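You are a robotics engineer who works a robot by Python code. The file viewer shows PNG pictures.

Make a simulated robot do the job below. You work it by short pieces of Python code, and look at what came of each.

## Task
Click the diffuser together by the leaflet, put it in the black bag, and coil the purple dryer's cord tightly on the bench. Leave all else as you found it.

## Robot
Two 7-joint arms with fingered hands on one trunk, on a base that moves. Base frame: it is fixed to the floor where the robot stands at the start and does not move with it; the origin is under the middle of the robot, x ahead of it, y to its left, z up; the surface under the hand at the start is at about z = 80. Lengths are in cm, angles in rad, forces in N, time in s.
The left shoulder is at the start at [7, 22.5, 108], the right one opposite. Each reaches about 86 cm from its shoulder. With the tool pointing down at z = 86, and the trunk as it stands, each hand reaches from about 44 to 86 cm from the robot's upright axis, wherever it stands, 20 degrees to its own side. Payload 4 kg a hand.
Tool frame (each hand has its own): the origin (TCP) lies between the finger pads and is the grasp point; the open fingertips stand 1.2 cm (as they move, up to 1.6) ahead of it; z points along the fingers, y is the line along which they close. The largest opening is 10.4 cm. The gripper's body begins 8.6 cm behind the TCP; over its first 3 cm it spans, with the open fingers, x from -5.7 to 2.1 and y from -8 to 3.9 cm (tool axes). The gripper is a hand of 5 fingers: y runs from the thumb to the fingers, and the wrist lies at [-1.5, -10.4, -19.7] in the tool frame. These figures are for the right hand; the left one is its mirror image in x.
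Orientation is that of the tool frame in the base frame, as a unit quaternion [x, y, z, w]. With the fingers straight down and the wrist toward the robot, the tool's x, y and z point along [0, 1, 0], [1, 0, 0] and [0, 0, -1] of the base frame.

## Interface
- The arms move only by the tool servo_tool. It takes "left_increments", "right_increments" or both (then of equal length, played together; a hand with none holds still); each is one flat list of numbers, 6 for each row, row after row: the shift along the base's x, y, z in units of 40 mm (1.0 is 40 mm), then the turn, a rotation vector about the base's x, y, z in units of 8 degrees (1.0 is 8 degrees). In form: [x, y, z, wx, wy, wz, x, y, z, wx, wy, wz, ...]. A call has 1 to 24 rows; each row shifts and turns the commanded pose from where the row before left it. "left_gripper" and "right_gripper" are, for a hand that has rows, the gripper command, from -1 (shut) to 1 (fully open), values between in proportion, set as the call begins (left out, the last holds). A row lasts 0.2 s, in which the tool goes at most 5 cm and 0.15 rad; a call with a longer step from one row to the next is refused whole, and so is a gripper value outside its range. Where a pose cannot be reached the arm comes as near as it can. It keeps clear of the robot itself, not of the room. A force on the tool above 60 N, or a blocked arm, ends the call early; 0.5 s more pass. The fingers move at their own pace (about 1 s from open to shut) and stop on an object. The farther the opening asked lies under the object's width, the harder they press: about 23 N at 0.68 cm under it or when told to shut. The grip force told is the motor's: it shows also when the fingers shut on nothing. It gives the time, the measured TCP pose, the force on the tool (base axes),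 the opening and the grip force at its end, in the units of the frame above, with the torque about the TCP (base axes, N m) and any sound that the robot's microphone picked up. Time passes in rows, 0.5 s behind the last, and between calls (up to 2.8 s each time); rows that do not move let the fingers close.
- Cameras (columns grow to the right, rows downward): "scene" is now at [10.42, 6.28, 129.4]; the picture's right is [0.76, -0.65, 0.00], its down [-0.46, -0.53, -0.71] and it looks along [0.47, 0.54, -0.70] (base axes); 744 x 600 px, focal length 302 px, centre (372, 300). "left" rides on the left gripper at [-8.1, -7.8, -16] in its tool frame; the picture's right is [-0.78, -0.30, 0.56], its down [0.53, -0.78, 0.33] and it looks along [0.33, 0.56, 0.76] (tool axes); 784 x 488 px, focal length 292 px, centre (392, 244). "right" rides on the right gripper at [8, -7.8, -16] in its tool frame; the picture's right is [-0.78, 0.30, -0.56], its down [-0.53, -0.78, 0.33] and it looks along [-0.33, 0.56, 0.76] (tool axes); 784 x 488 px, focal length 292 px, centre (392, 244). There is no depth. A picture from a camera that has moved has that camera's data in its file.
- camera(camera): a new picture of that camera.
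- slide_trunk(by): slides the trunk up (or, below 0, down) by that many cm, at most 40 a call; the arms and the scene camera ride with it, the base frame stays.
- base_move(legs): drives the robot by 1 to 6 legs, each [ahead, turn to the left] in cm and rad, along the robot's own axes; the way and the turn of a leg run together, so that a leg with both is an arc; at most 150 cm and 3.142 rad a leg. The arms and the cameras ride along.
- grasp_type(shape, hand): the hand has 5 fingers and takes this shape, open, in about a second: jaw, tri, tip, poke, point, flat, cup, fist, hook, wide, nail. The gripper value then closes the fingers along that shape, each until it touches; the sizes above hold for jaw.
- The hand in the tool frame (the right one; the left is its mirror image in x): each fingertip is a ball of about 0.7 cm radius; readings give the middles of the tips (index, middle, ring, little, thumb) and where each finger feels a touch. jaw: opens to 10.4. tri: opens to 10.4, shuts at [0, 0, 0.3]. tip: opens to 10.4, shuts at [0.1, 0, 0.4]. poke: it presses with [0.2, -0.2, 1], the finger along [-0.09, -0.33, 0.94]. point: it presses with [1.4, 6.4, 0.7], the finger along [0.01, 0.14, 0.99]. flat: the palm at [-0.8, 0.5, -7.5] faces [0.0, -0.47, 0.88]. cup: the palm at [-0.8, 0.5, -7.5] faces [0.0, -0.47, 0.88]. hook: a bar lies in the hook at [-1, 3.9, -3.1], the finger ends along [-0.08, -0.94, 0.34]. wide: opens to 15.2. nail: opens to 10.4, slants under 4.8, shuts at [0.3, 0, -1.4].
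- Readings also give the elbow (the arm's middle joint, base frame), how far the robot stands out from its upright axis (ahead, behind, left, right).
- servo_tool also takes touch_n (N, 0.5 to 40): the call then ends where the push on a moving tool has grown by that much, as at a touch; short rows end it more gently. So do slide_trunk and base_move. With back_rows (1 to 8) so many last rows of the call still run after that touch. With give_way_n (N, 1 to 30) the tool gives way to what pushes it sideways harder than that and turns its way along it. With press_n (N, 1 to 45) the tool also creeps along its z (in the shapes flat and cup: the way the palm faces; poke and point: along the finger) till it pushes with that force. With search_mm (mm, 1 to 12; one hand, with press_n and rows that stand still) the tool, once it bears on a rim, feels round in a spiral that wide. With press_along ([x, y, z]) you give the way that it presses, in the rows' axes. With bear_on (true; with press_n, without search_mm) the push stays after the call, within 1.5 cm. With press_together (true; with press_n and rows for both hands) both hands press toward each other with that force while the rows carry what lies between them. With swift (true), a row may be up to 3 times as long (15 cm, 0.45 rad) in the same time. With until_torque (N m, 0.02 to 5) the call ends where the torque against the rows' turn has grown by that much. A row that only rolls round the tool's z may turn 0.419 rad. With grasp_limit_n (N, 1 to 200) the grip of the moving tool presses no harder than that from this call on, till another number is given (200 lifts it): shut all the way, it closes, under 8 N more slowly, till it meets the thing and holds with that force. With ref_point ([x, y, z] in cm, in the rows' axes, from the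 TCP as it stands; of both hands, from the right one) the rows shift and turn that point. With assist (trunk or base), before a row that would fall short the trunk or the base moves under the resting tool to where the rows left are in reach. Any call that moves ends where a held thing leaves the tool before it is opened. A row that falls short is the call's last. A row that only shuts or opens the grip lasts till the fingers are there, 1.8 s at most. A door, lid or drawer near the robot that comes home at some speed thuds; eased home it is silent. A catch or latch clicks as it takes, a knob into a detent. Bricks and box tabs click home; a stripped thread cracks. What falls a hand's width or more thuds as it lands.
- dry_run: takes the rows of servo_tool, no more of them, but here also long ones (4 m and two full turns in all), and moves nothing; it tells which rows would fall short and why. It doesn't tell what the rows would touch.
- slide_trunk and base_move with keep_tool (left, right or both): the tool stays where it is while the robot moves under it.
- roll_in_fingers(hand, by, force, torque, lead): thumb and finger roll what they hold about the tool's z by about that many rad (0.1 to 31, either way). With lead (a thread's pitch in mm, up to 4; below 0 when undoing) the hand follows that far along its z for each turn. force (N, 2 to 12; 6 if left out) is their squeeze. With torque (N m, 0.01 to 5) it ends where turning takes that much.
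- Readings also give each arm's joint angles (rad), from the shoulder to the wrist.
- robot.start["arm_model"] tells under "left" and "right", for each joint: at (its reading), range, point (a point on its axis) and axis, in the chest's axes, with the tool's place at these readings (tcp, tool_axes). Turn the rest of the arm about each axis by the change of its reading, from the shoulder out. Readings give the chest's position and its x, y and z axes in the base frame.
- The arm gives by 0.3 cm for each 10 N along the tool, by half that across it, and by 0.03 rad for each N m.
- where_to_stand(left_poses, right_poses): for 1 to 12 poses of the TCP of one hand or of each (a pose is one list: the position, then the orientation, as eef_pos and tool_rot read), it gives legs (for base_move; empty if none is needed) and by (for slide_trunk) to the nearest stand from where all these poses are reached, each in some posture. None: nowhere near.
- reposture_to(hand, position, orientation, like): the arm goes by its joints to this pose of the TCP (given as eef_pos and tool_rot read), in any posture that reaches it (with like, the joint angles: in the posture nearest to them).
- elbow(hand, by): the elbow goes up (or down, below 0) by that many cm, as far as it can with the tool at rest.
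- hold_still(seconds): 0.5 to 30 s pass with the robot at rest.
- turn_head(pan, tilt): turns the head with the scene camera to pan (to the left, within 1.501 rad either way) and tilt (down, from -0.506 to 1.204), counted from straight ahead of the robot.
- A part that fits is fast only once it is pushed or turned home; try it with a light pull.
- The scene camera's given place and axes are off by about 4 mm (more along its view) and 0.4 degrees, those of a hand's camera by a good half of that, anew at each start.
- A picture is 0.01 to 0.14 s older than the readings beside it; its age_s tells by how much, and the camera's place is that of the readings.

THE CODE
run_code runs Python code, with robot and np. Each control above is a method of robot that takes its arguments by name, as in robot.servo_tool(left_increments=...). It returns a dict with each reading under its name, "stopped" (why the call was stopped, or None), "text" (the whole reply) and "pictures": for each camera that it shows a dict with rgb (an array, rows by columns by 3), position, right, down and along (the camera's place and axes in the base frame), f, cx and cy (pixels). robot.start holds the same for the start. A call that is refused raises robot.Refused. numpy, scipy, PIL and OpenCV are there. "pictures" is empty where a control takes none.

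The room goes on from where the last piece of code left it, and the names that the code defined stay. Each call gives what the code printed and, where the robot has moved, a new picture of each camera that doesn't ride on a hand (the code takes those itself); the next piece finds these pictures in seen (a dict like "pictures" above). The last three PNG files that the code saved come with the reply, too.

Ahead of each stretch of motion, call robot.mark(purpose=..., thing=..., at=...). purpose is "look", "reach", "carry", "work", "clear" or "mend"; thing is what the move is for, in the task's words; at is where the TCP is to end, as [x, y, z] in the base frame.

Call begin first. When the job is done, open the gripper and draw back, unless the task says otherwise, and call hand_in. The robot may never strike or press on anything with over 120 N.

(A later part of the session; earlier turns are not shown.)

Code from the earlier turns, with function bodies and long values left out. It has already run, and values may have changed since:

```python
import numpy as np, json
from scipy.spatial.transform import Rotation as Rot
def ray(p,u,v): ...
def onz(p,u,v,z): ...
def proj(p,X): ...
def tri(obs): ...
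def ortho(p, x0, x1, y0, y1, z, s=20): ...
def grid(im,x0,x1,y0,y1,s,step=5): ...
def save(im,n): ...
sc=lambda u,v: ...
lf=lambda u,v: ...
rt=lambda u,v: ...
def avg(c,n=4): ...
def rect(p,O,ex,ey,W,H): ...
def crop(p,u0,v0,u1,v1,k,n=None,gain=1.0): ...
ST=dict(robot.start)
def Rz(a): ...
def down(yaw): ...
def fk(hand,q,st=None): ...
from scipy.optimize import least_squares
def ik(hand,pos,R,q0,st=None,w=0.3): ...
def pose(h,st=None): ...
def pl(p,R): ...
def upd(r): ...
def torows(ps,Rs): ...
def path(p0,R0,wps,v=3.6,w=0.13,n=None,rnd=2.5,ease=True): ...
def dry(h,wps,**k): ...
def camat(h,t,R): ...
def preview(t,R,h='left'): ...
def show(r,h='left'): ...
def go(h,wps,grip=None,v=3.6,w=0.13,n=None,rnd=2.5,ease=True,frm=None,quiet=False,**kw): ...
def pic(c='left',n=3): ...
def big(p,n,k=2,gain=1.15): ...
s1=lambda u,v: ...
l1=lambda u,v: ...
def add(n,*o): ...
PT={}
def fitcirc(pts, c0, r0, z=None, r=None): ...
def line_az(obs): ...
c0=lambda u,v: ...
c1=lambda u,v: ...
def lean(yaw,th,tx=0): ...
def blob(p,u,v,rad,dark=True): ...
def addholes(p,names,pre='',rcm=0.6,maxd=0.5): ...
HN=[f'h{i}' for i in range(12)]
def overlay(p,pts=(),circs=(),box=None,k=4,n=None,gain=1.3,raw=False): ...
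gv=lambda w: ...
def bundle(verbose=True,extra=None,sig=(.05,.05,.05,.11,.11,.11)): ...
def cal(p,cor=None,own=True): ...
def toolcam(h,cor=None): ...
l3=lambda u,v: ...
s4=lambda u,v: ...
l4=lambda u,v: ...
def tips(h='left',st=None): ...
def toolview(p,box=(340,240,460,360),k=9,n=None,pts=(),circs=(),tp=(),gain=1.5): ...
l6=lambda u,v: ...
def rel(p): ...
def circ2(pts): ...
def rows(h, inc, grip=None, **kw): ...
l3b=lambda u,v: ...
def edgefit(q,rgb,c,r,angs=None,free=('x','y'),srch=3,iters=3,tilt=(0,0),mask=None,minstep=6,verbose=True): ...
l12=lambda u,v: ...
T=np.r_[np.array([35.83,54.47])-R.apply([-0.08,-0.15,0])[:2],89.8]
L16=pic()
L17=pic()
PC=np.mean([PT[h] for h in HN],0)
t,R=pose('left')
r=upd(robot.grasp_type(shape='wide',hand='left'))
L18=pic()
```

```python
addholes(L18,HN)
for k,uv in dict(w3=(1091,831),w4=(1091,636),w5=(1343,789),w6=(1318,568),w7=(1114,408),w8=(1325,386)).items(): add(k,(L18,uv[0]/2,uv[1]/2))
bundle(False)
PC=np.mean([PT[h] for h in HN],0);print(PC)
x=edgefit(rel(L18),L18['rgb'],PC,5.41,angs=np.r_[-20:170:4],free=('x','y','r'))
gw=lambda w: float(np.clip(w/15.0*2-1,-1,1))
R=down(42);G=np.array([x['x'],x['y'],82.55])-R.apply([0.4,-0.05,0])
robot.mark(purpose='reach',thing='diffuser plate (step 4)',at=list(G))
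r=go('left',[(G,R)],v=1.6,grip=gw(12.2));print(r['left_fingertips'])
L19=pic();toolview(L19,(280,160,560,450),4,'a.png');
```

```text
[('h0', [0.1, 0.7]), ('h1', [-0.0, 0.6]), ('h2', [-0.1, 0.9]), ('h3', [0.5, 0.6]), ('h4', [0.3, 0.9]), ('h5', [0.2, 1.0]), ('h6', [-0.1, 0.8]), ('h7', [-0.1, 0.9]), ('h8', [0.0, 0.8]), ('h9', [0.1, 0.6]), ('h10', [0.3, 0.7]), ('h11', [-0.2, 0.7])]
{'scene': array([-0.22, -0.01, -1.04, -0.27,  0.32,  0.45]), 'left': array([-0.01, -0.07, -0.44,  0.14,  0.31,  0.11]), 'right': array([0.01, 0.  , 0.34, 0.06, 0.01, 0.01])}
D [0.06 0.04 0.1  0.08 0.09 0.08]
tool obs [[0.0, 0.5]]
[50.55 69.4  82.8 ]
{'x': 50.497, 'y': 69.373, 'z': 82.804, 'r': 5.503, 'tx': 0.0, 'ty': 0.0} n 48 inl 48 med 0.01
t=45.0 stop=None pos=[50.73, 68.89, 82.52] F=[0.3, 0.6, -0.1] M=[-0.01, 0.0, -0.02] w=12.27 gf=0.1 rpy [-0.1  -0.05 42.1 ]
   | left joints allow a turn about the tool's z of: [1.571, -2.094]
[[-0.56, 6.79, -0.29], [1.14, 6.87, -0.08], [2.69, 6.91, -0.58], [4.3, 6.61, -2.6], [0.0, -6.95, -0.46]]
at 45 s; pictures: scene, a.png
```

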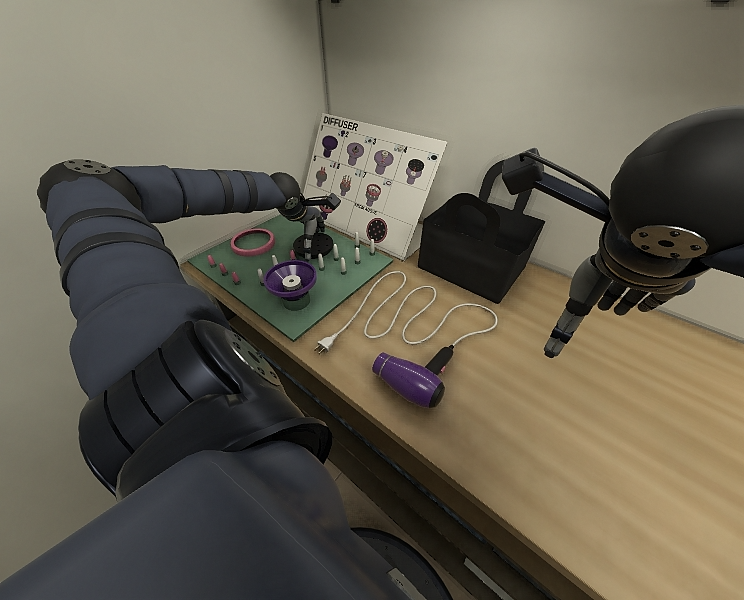

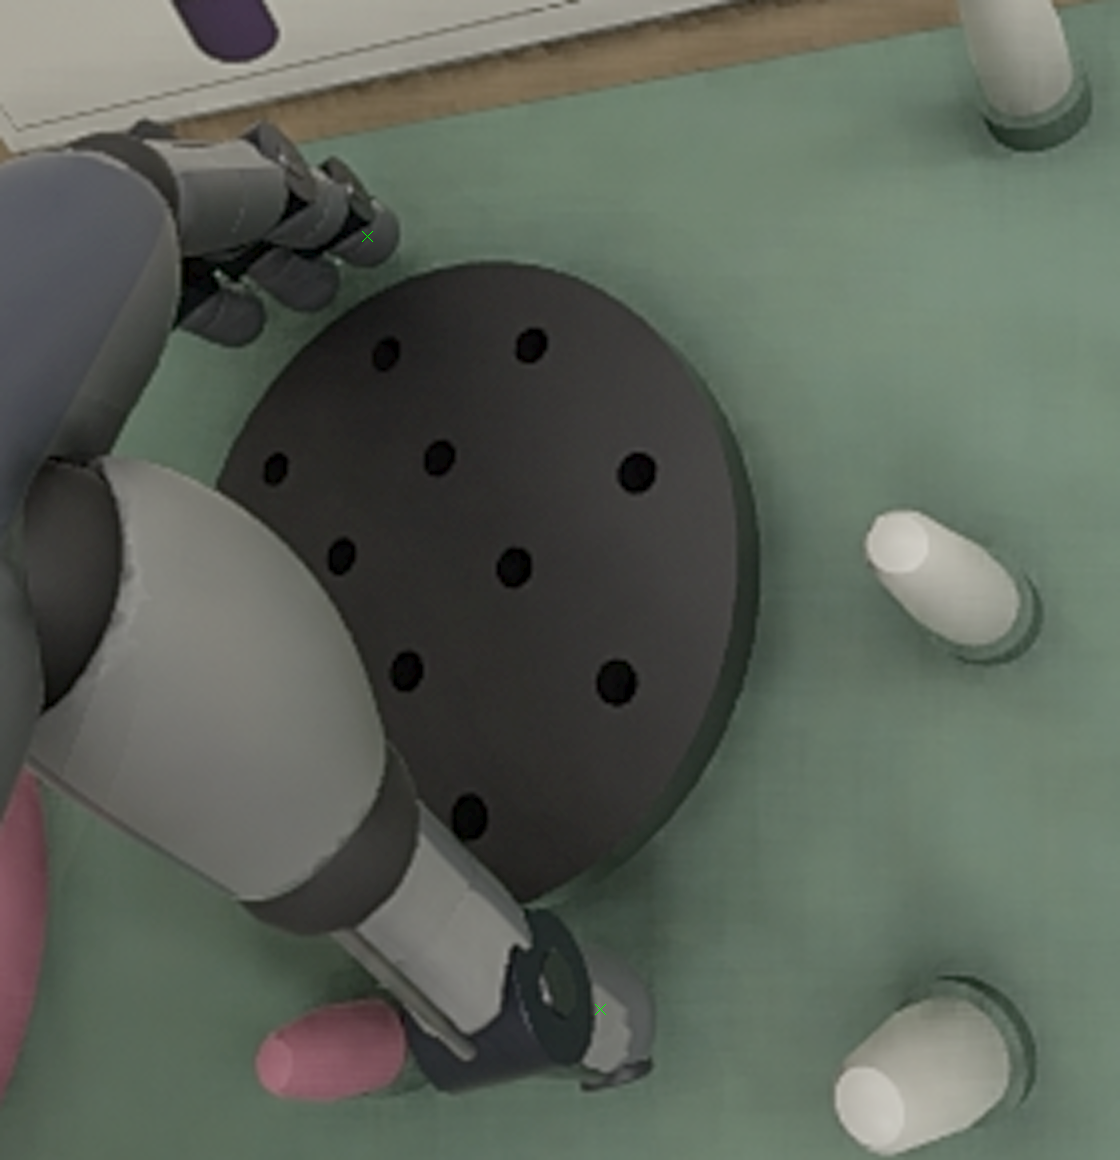

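```python
r=rows('left',[[0,0,-0.12],[0,0,0],[0,0,0],[0,0,0],[0,0,0]],grip=-1,grasp_limit_n=16);print(r['left_fingertips'])
L20=pic();toolview(L20,(280,160,560,450),4,'a.png');
HP={}
def platefit(p,c0,ang0,frame='tool',names=range(12),tilt0=(0,0),rcm=0.6,maxd=0.6,verbose=True,fixtilt=False,sgn=1,excl=()):
    # rigid fit of the hole pattern; frame tool: z points down, so angles run the other way
    q=toolcam(p['cam']) if frame=='tool' else rel(p)
    def X(v): return v[:3]+Rot.from_rotvec(np.radians([v[4],v[5],0])).apply(Rz(v[3]).apply(PAT*[1,sgn,1]))
    v=np.r_[c0,ang0,tilt0].astype(float)
    for it in range(3):
        Xs=X(v);uv=proj(q,Xs);s=q['f']/((Xs-q['position'])@q['along']);idx=[];ob=[]
        for i in names:
            if i in excl: continue
            b=blob(p,*uv[i],max(2.5,rcm*s[i]))
            if b is None or np.hypot(*(np.array(b)-uv[i]))>maxd*s[i]*(1 if it==0 else .3): continue
            g=p['rgb'][int(b[1]),int(b[0])].mean()
            if g>22: continue
            idx.append(i);ob.append(b)
        if len(idx)<3: print('too few',idx);return None
        ob=np.array(ob)
        f=lambda w:np.r_[(proj(q,X(w)[idx])-ob).ravel(),(w[4:]-tilt0)*(10 if fixtilt else 0.02)]
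        sol=least_squares(f,v,loss='soft_l1',f_scale=.3);v=sol.x
    if verbose: print('plate',v,'holes',idx,'rms',np.sqrt(np.mean(sol.fun[:-2]**2)).round(2))
    return v,X(v)
D=np.array([PT[h] for h in HN])-PC
print(np.hypot(D[:,0],D[:,1]),np.degrees(np.arctan2(D[:,1],D[:,0])))
```

```text
t=46.4 stop=None pos=[50.83, 68.81, 82.68] F=[-1.0, -0.7, 3.7] M=[-0.1, 0.02, 0.01] w=10.15 gf=16.2 rpy [-0.05  0.1  42.1 ]
   | left_mean force: [0.27, 0.12, 1.85]
   | left_touch: [[-0.55, 5.26, 0.02], [1.1, 5.33, 0.39], [2.6, 5.0, 0.01], -, [0.0, -5.47, 0.07]]
   | right_mean force: [0.1, 0.09, 0.09]
   | left joints allow a turn about the tool's z of: [1.571, -2.094]
[[-0.65, 5.91, 0.27], [1.12, 5.9, 0.42], [2.77, 5.53, -0.06], [4.28, 5.42, -1.75], [0.01, -5.9, 0.04]]
[4.09 4.09 4.13 4.09 4.1  4.1  4.11 4.11 1.8  1.8  1.8  1.8 ] [  78.33   33.33  -11.8   -56.66 -101.64 -146.57  168.29  123.33  100.87   10.98  -79.16 -169.46]
at 46 s; pictures: scene, a.png
```

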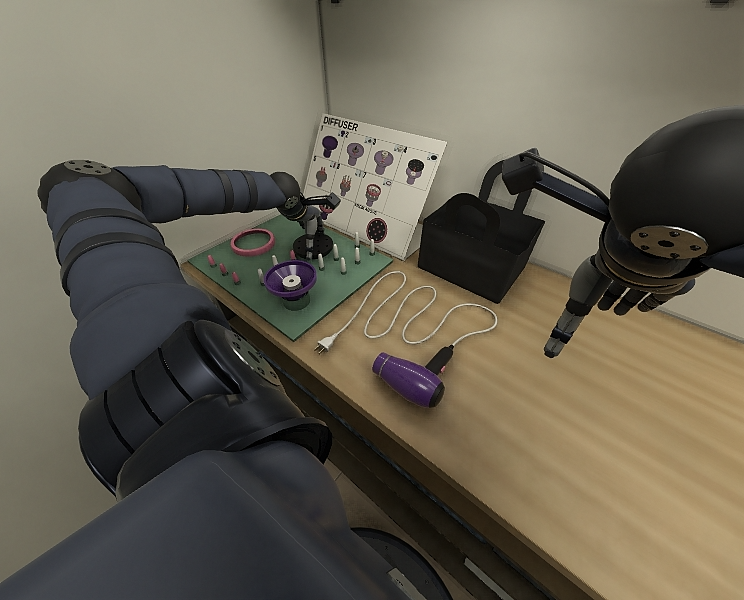

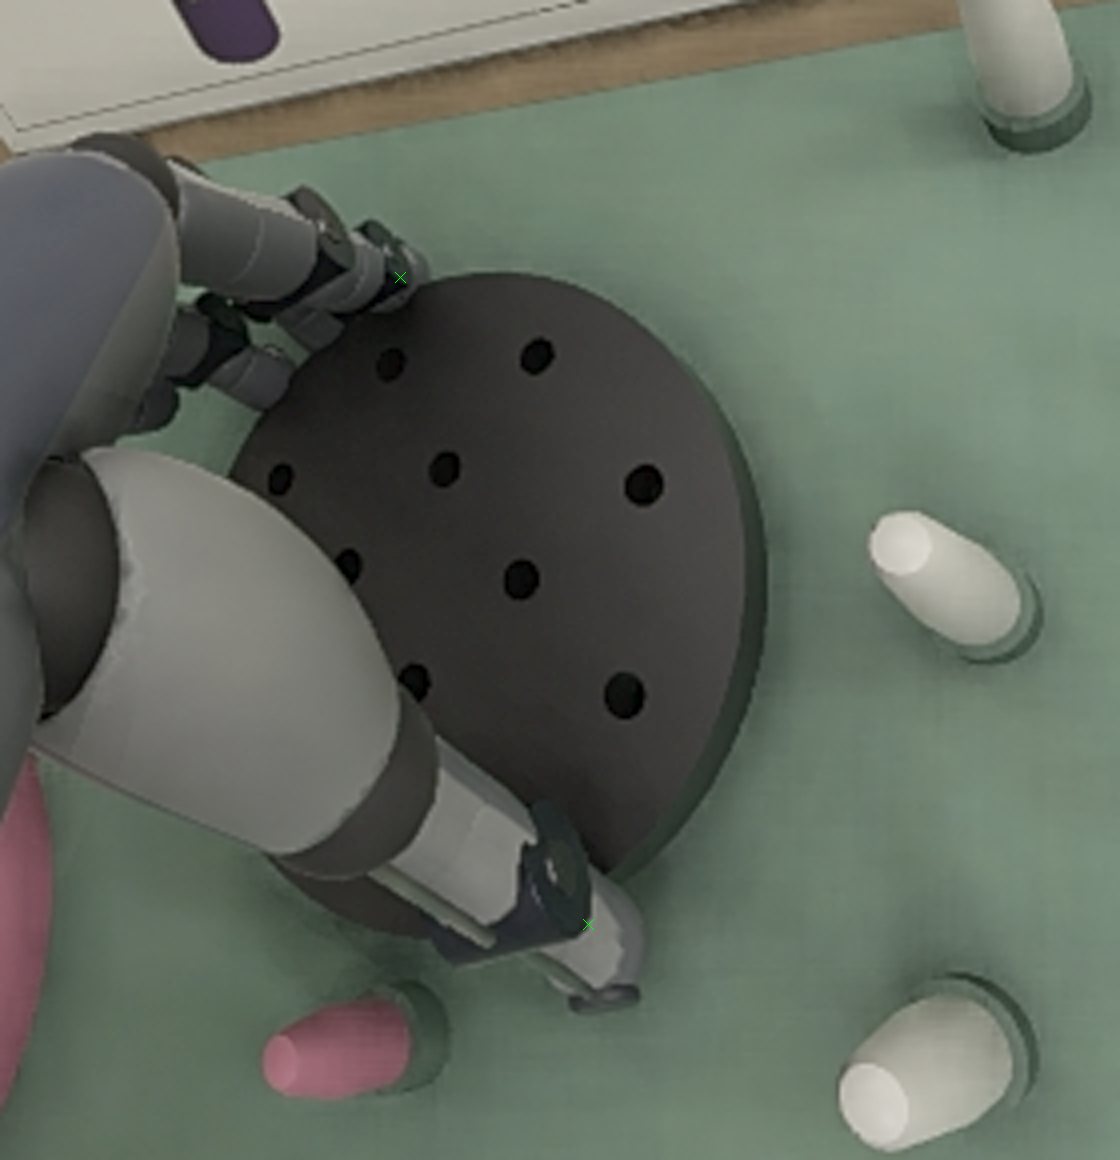

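```python
an=np.radians(np.r_[67.5-45*np.arange(8),90,0,-90,180]);rr=np.r_[[4.1]*8,[1.8]*4]
PAT=np.stack([rr*np.cos(an),rr*np.sin(an),0*an],1)
# in the tool frame a base angle a appears at 90-(a-yaw)
v0,_=platefit(L20,(0.3,-0.2,-0.15),90-(10.9-42.1),sgn=-1,excl=(11,10,4,5,6))
robot.mark(purpose='carry',thing='diffuser plate (step 4)',at=[36,54.3,91.5])
r=rows('left',[[0,0,0.5],[0,0,1.0],[0,0,1.5],[0,0,1.2]]);print(r['left_fingertips'])
L21=pic();v1,_=platefit(L21,v0[:3],v0[3],sgn=-1,excl=(11,10,4,5,6))
toolview(L21,(280,160,560,450),4,'a.png');
```

```text
plate [  0.63   0.03   0.06 121.22  -1.77   0.3 ] holes [0, 1, 2, 3, 8, 9] rms 0.27
t=47.7 stop=None pos=[50.83, 68.9, 86.73] F=[-0.8, 0.5, -0.7] M=[-0.03, 0.0, 0.0] w=10.2 gf=15.6 rpy [-0.1  -0.05 42.1 ]
   | left_touch: [[-0.52, 5.2, 0.1], [1.17, 5.24, 0.41], [2.59, 4.96, 0.05], -, [0.08, -5.52, 0.04]]
   | left joints allow a turn about the tool's z of: [1.571, -2.094]
[[-0.58, 5.8, 0.27], [1.13, 5.79, 0.38], [2.77, 5.53, -0.06], [4.35, 5.26, -1.61], [0.16, -6.04, 0.09]]
plate [  0.73   0.04   0.22 121.19  -1.48   3.61] holes [0, 1, 2, 3, 8, 9] rms 0.45
at 48 s; pictures: scene, a.png
```

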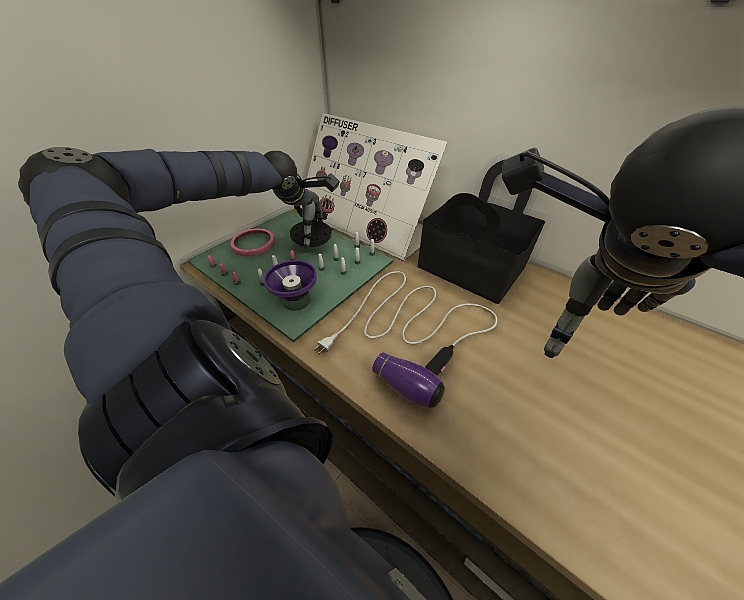

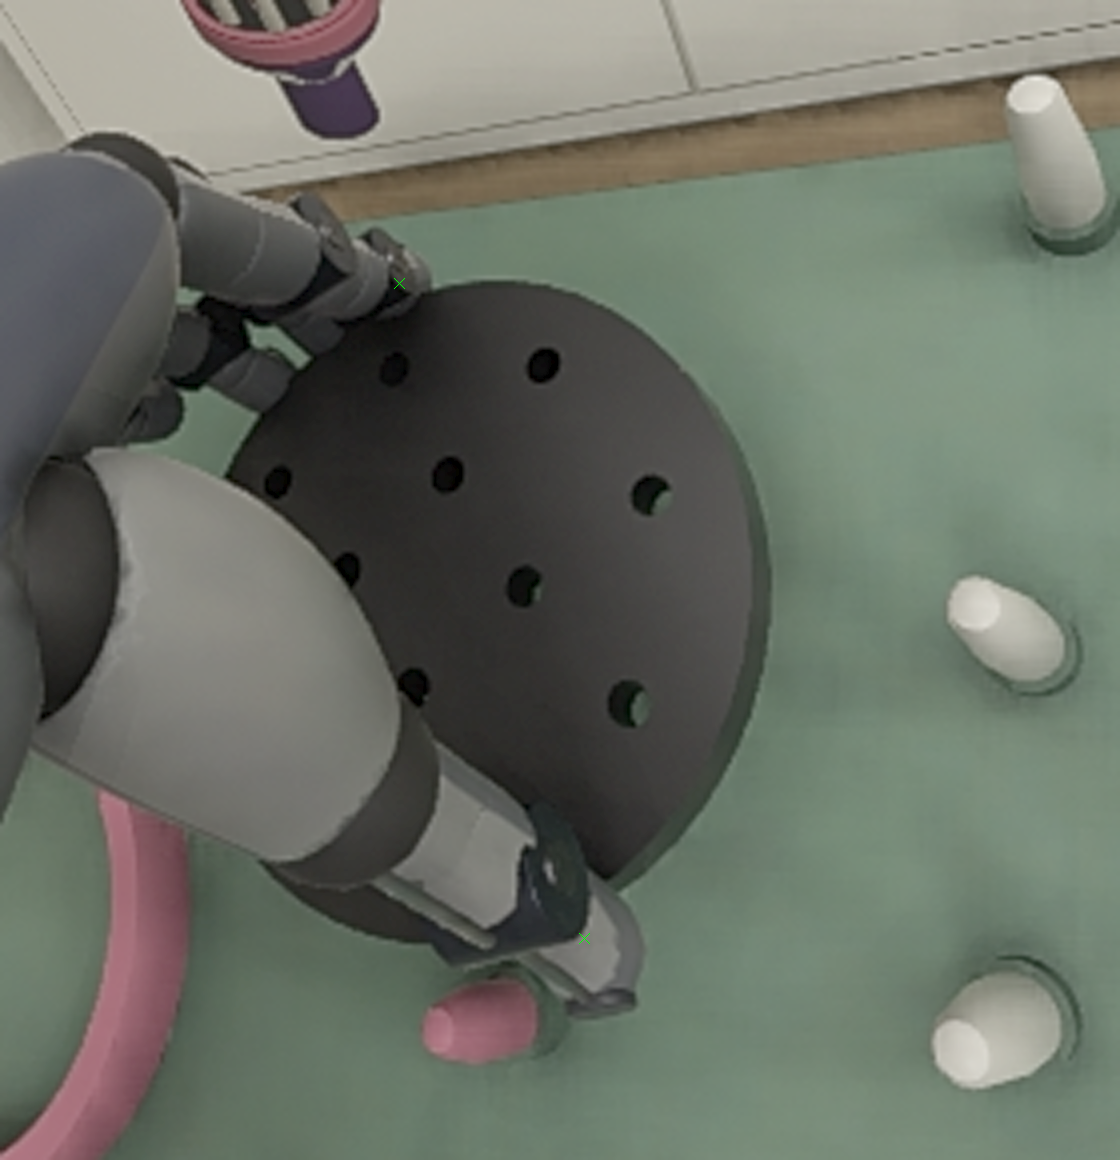

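```python
tc=toolcam('left')
e20=edgefit(tc,L20['rgb'],(0.45,-.1,-0.15),5.5,angs=np.r_[112:250:3],free=('x','y','z','tx','ty'),srch=2.5,minstep=2)
e21=edgefit(tc,L21['rgb'],(0.5,-.15,-0.05),5.5,angs=np.r_[112:250:3],free=('x','y','z','tx','ty'),srch=2.5,minstep=2,tilt=(0,3))
t,R=pose('left');R=down(42)
T=np.r_[np.array([35.84,54.47])-R.apply([0.5,-0.13,0])[:2],91.6]
r=go('left',[(t+[-0.5,-0.5,6.3],None),(T+[0,0,1.6],None),(T,R)],v=2.6,rnd=2.5)
L22=pic();toolview(L22,(280,160,560,450),4,'a.png',circs=[(35.84,54.47,88.65,5.5)],gain=1.8);
S22=pic('scene');overlay(S22,[],[(35.84,54.47,88.65,5.5)],(240,230,340,320),10,'b.png',gain=1.6);
```

```text
{'x': 0.528, 'y': -0.185, 'z': -0.432, 'r': 5.5, 'tx': 0.919, 'ty': 1.515} n 42 inl 41 med 0.05
{'x': 0.639, 'y': -0.091, 'z': 0.062, 'r': 5.5, 'tx': -0.472, 'ty': 2.707} n 41 inl 39 med 0.03
t=50.7 stop=None pos=[36.22, 54.13, 91.47] F=[0.4, 0.5, -0.8] M=[0.0, 0.01, 0.02] w=10.27 gf=16.1 rpy [-0.09  0.21 41.48]
   | left_touch: [[-0.63, 5.2, 0.07], [1.04, 5.34, 0.35], [2.56, 4.97, 0.11], -, [0.15, -5.6, 0.13]]
   | left joints allow a turn about the tool's z of: [0.175, -2.793]
at 51 s; pictures: scene, a.png, b.png
```

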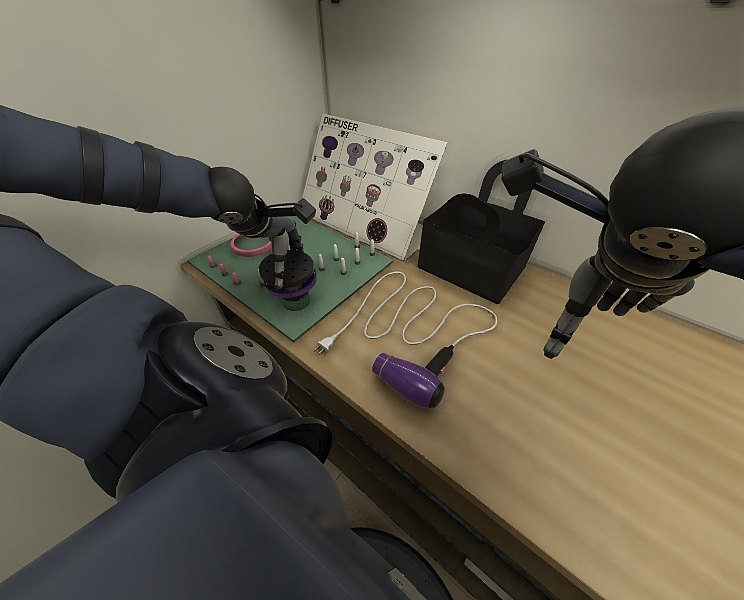

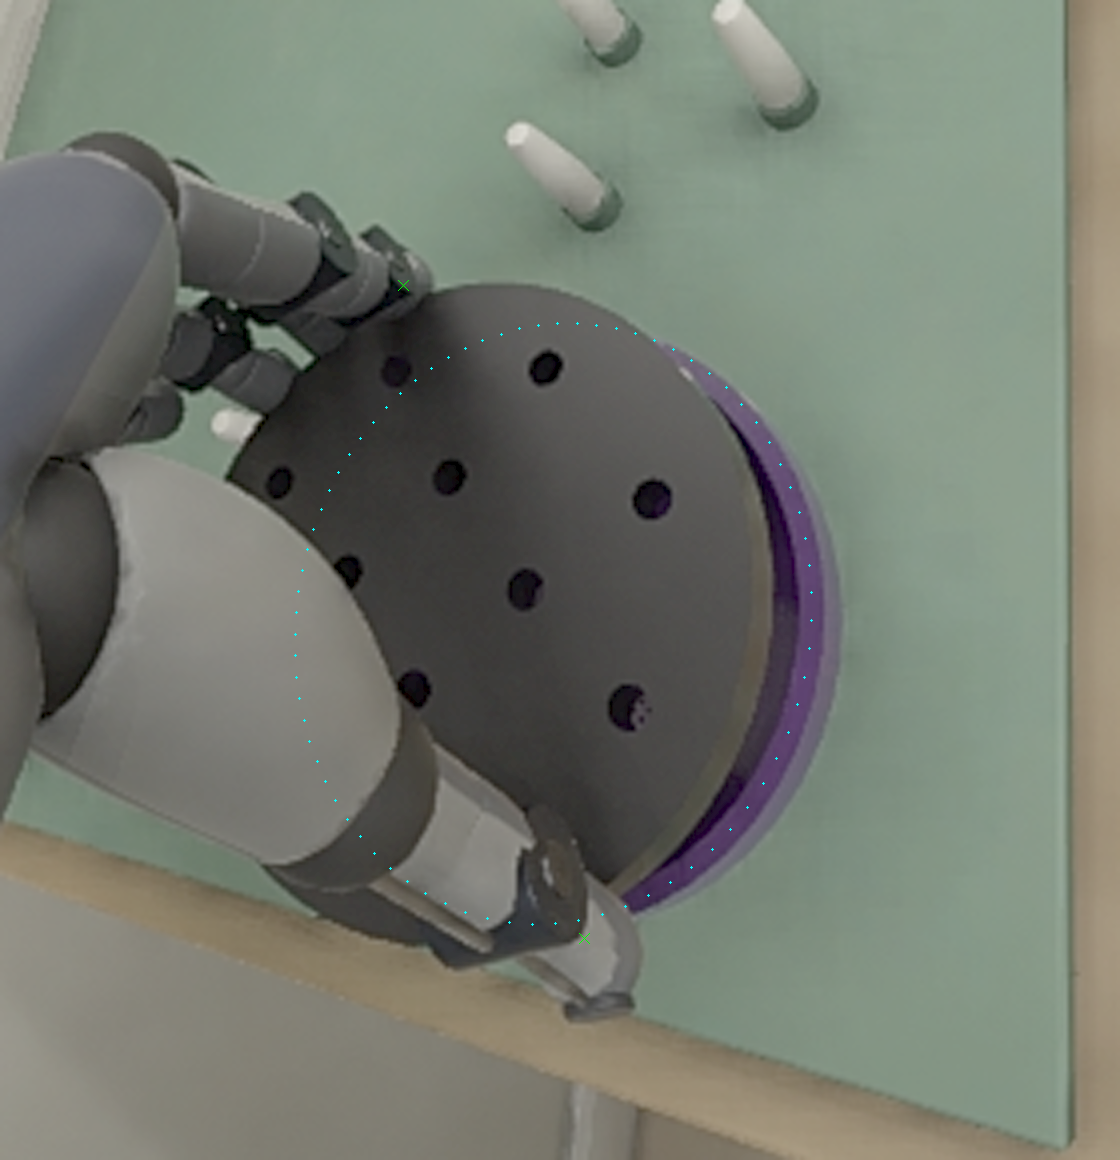

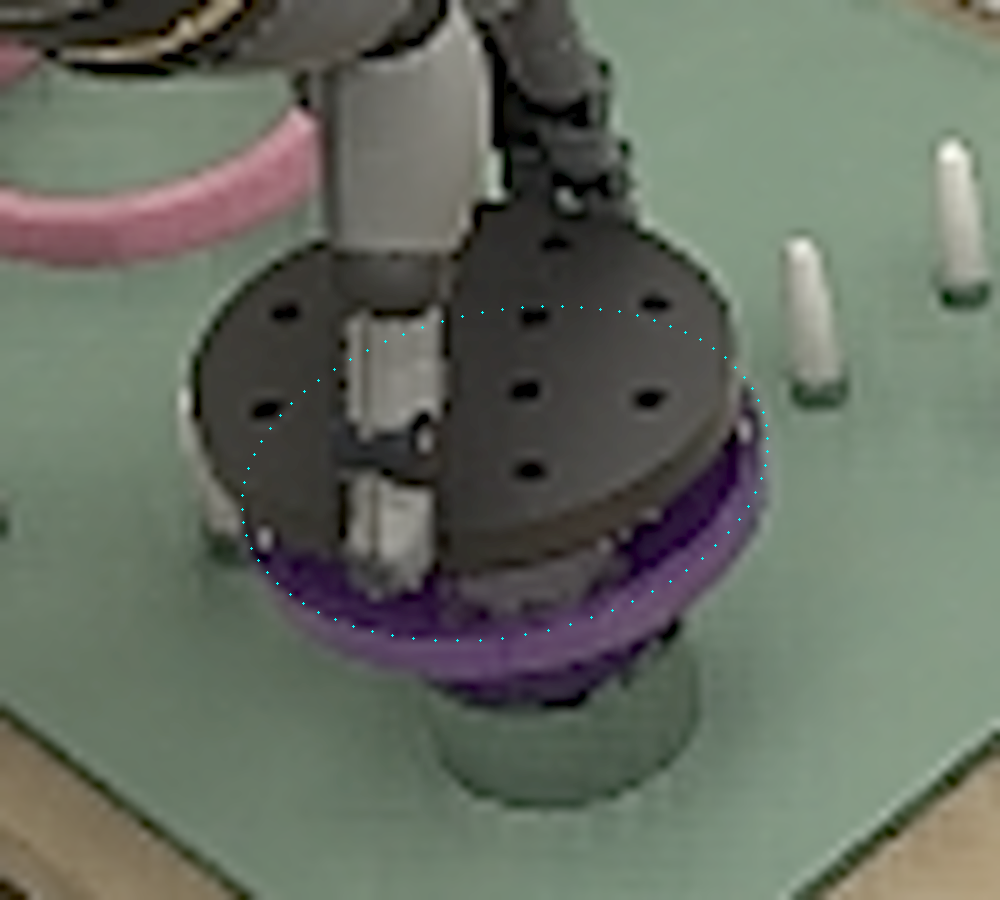

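```python
t,R=pose('left')
e22=edgefit(tc,L22['rgb'],(0.6,-.1,0.05),5.5,angs=np.r_[112:250:3],free=('x','y','z','tx','ty'),srch=2.5,minstep=2,tilt=(0,3))
v2,_=platefit(L22,v1[:3],v1[3],sgn=-1,excl=(11,10,4,5,6),tilt0=(0,3))
b=edgefit(tc,L22['rgb'],(0.4,-0.15,2.82),5.11,angs=np.r_[150:245:3],free=('x','y'),srch=2.5,minstep=2)
print('bowl in base',t+R.apply([b['x'],b['y'],b['z']]))
b2=edgefit(tc,L22['rgb'],(b['x'],b['y'],2.82),5.52,angs=np.r_[140:250:3],free=('r',),srch=1.5,minstep=2)
e=edgefit(rel(S22),S22['rgb'],t+R.apply([.6,-.1,.05]),5.5,angs=np.r_[-60:20:4,75:170:4],free=('x','y'),srch=2)
print('plate by hand cam',t+R.apply([e22['x'],e22['y'],e22['z']]))
```

```text
{'x': 0.644, 'y': -0.146, 'z': 0.014, 'r': 5.5, 'tx': -0.279, 'ty': 3.222} n 43 inl 41 med 0.03
plate [  0.67  -0.08   0.12 121.92  -1.4    3.24] holes [0, 1, 2, 3, 8, 9] rms 0.56
{'x': 0.387, 'y': -0.197, 'z': 2.82, 'r': 5.11, 'tx': 0.0, 'ty': 0.0} n 31 inl 30 med 0.21
bowl in base [35.81 54.28 88.65]
{'x': 0.387, 'y': -0.197, 'z': 2.82, 'r': 5.509, 'tx': 0.0, 'ty': 0.0} n 37 inl 35 med 0.0
{'x': 35.533, 'y': 54.582, 'z': 91.419, 'r': 5.5, 'tx': 0.0, 'ty': 0.0} n 33 inl 24 med 0.21
plate by hand cam [35.68 54.52 91.46]
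at 51 s; pictures: none, as the robot has not moved
```

```python
t,R=pose('left')
Rn=down(41.5)*Rot.from_rotvec(np.radians([-0.5,3.2,0])).inv()
T=np.array([35.81,54.33,90.85])-Rn.apply([0.645,-0.13,0.03])
robot.mark(purpose='work',thing='diffuser plate (step 4)',at=[T[0],T[1],89.6])
r=go('left',[(T,Rn)],n=4)
L23=pic()
e=edgefit(rel(L23),L23['rgb'],(35.81,54.33,90.85),5.5,angs=np.r_[-118:20:3],free=('x','y','z','tx','ty'),srch=2.5,minstep=2)
b=edgefit(rel(L23),L23['rgb'],(35.81,54.33,88.65),5.51,angs=np.r_[-110:-20:3],free=('x','y'),srch=2.5,minstep=2)
toolview(L23,(280,160,560,450),4,'a.png',gain=1.8);
```

```text
t=52.0 stop=None pos=[36.27, 54.16, 91.02] F=[-1.3, -0.1, -0.1] M=[0.03, -0.04, 0.02] w=10.3 gf=16.6 rpy [-2.96  0.43 41.42]
   | left_touch: [[-0.57, 5.28, 0.08], [1.03, 5.27, 0.44], [2.5, 5.0, 0.14], -, [0.1, -5.47, 0.06]]
   | left joints allow a turn about the tool's z of: [0.175, -2.094]
{'x': 35.815, 'y': 54.358, 'z': 91.162, 'r': 5.5, 'tx': 0.043, 'ty': 0.989} n 44 inl 41 med 0.04
{'x': 35.793, 'y': 54.341, 'z': 88.65, 'r': 5.51, 'tx': 0.0, 'ty': 0.0} n 29 inl 27 med 0.07
at 52 s; pictures: scene, a.png
```

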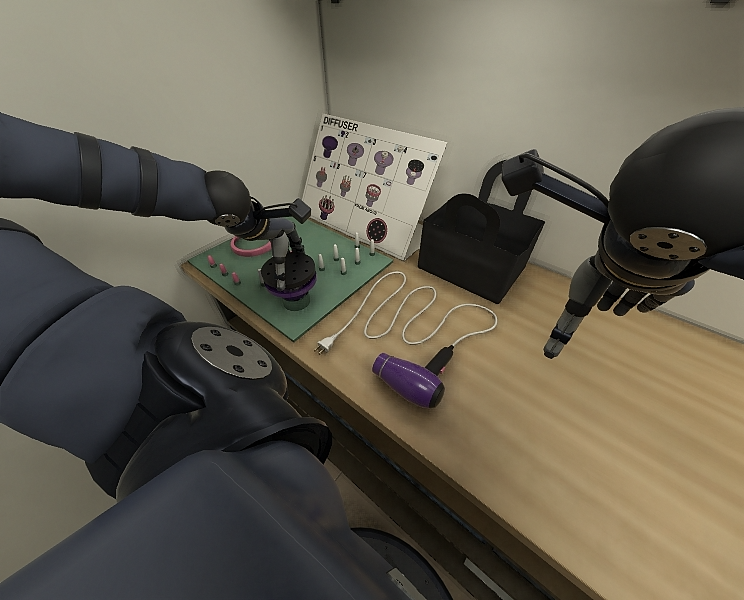

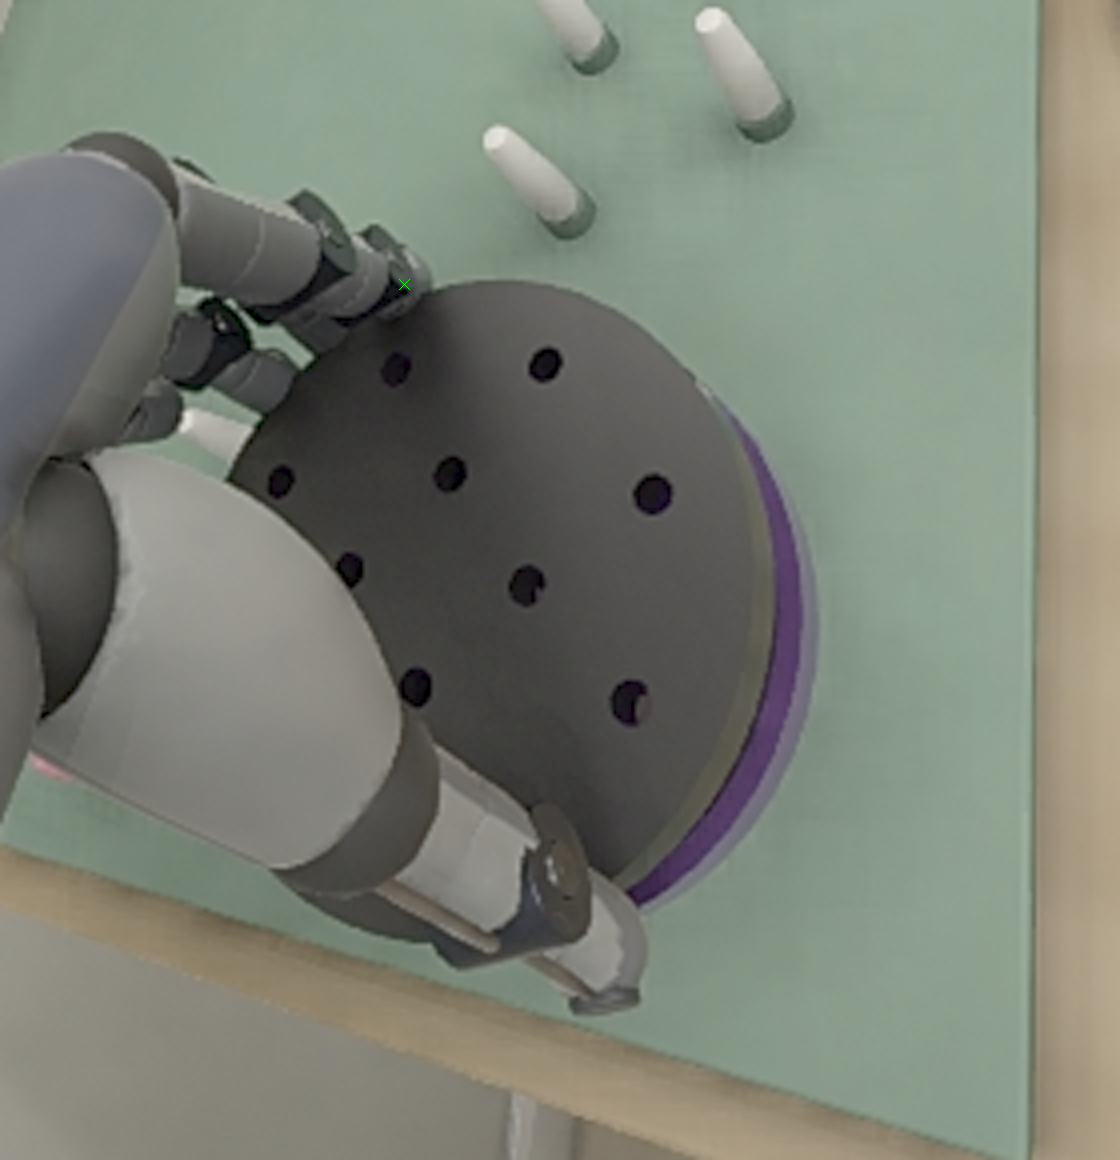

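```python
r=rows('left',[[0,0,0]]*8,press_n=16,search_mm=3,press_along=[0,0,-1])
L24=pic()
v=platefit(L24,(35.8,54.35,89.6),10.3,frame='base',excl=(11,10,4,5,6))
toolview(L24,(280,160,560,450),4,'a.png',gain=1.8);
S24=pic('scene');overlay(S24,[],[],(240,230,340,320),10,'b.png',gain=1.6);
```

```text
t=54.8 stop=stopped in row 8 (left hand): it sank and bears again, or is held from two sides; the commanded pose is now the measured one pos=[36.4, 54.06, 89.65] F=[-1.1, -1.5, 3.2] M=[-0.06, 0.05, -0.02] w=10.29 gf=16.2 rpy [-2.67  0.07 41.95]
   | left_mean force: [-0.38, -0.66, 5.31]
   | left_touch: [[-0.46, 5.27, 0.1], [1.06, 5.35, 0.41], [2.53, 4.84, 0.08], -, [0.25, -5.59, 0.02]]
   | right_mean force: [0.06, 0.14, 0.05]
   | left joints allow a turn about the tool's z of: [0.175, -2.793]
   | the left tool went since the first touch: [0.07, -0.01, -0.07]
   | heard: snap
   | stopped in row 8 (left hand): it sank and bears again, or is held from two sides; the commanded pose is now the measured one
plate [35.82 54.5  89.61  9.93  1.18 -1.23] holes [0, 1, 2, 3, 8, 9] rms 0.52
at 55 s; pictures: scene, a.png, b.png
```

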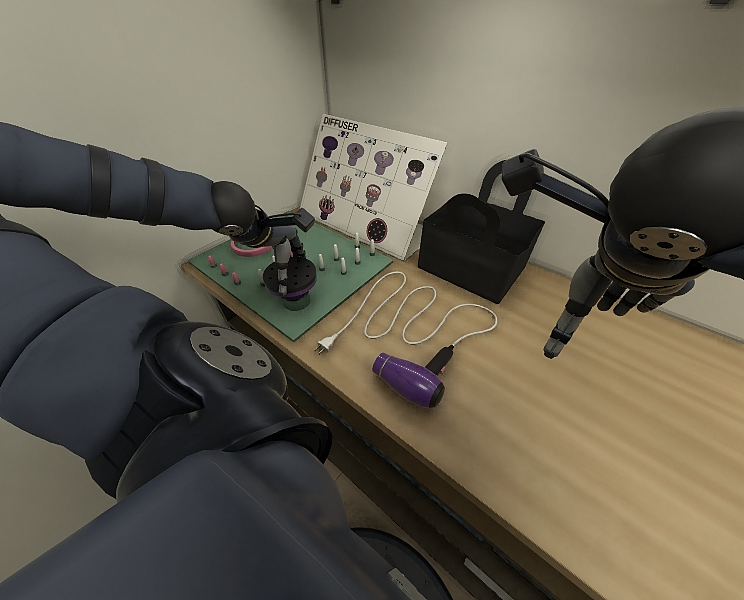

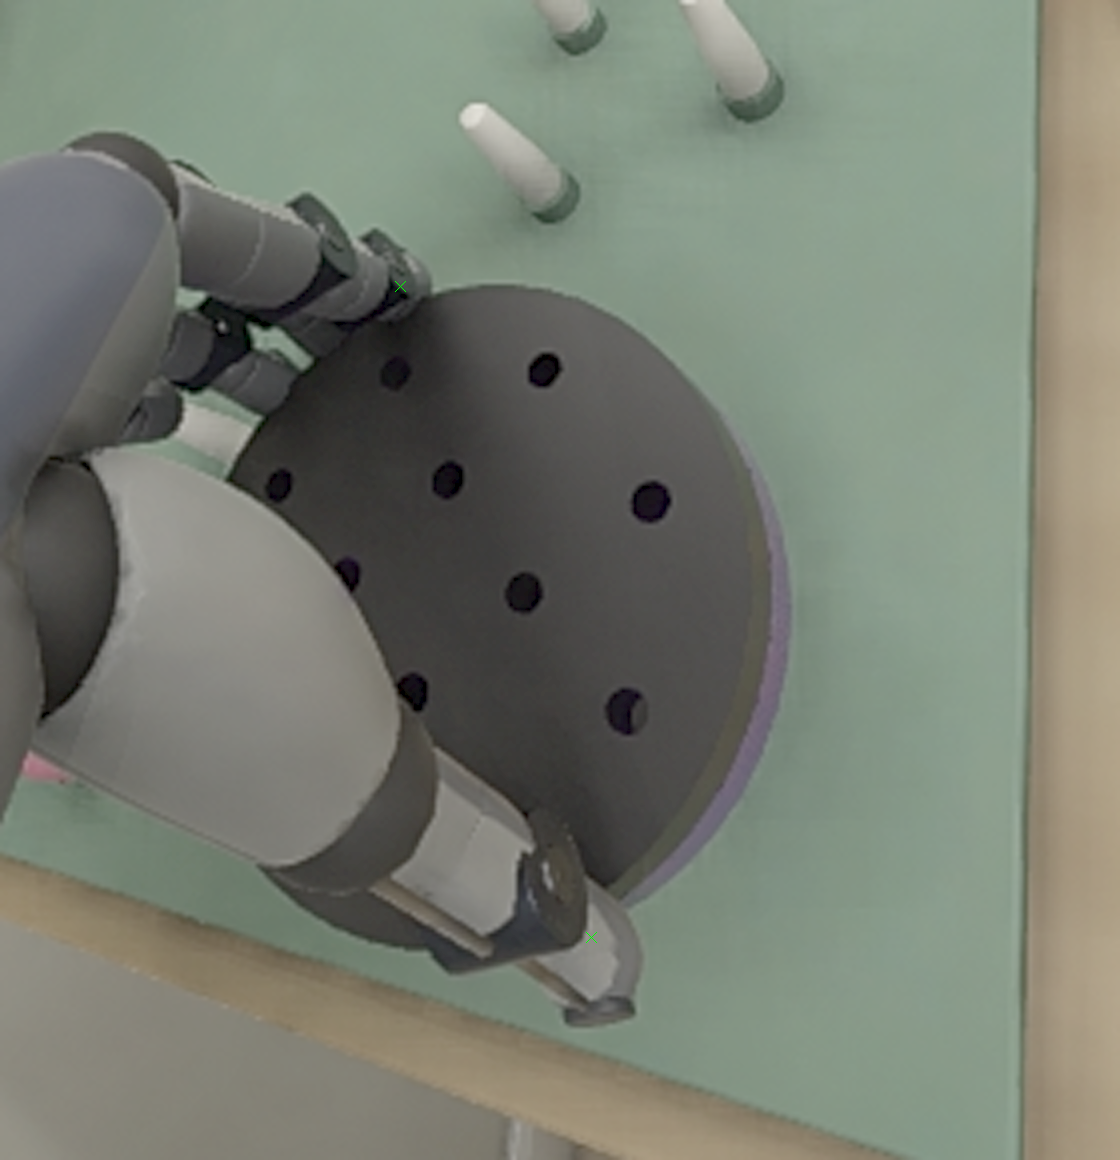

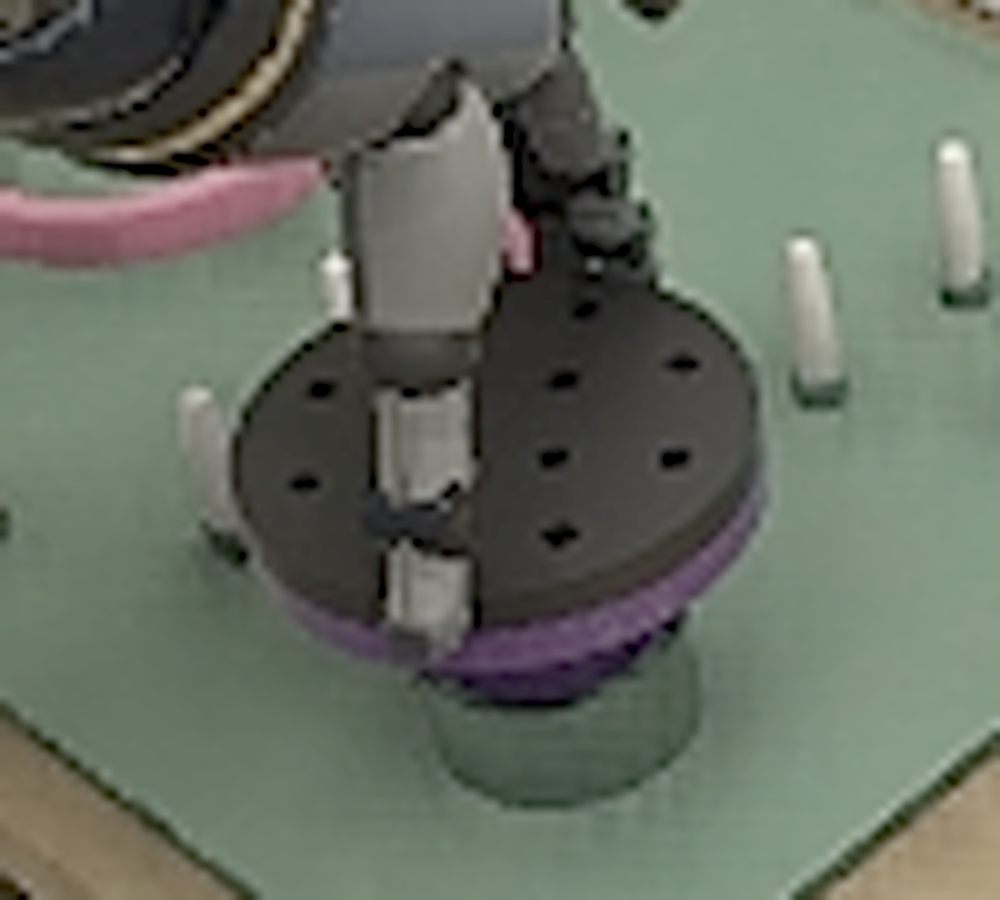

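```python
r=rows('left',[[0,0,0.35],[0,0,0.35],[0,0,0],[0,0,0],[0,0,0]],touch_n=9)
L25=pic()
save(np.hstack([crop(p,400,220,500,420,6,None,1.8) for p in (L24,L25)]),'a.png')
```

```text
t=56.0 stop=None pos=[36.44, 54.12, 90.13] F=[-0.3, 0.0, -1.5] M=[-0.08, 0.02, -0.02] w=10.3 gf=16.0 rpy [-2.61  0.22 41.94]
   | left_mean force: [-0.12, -1.04, -1.34]
   | left_touch: [[-0.51, 5.23, 0.13], [1.05, 5.32, 0.41], [2.57, 4.87, 0.07], -, [0.09, -5.58, 0.07]]
   | right_mean force: [0.18, 0.31, 0.24]
   | left joints allow a turn about the tool's z of: [0.175, -2.793]
at 56 s; pictures: scene, a.png
```

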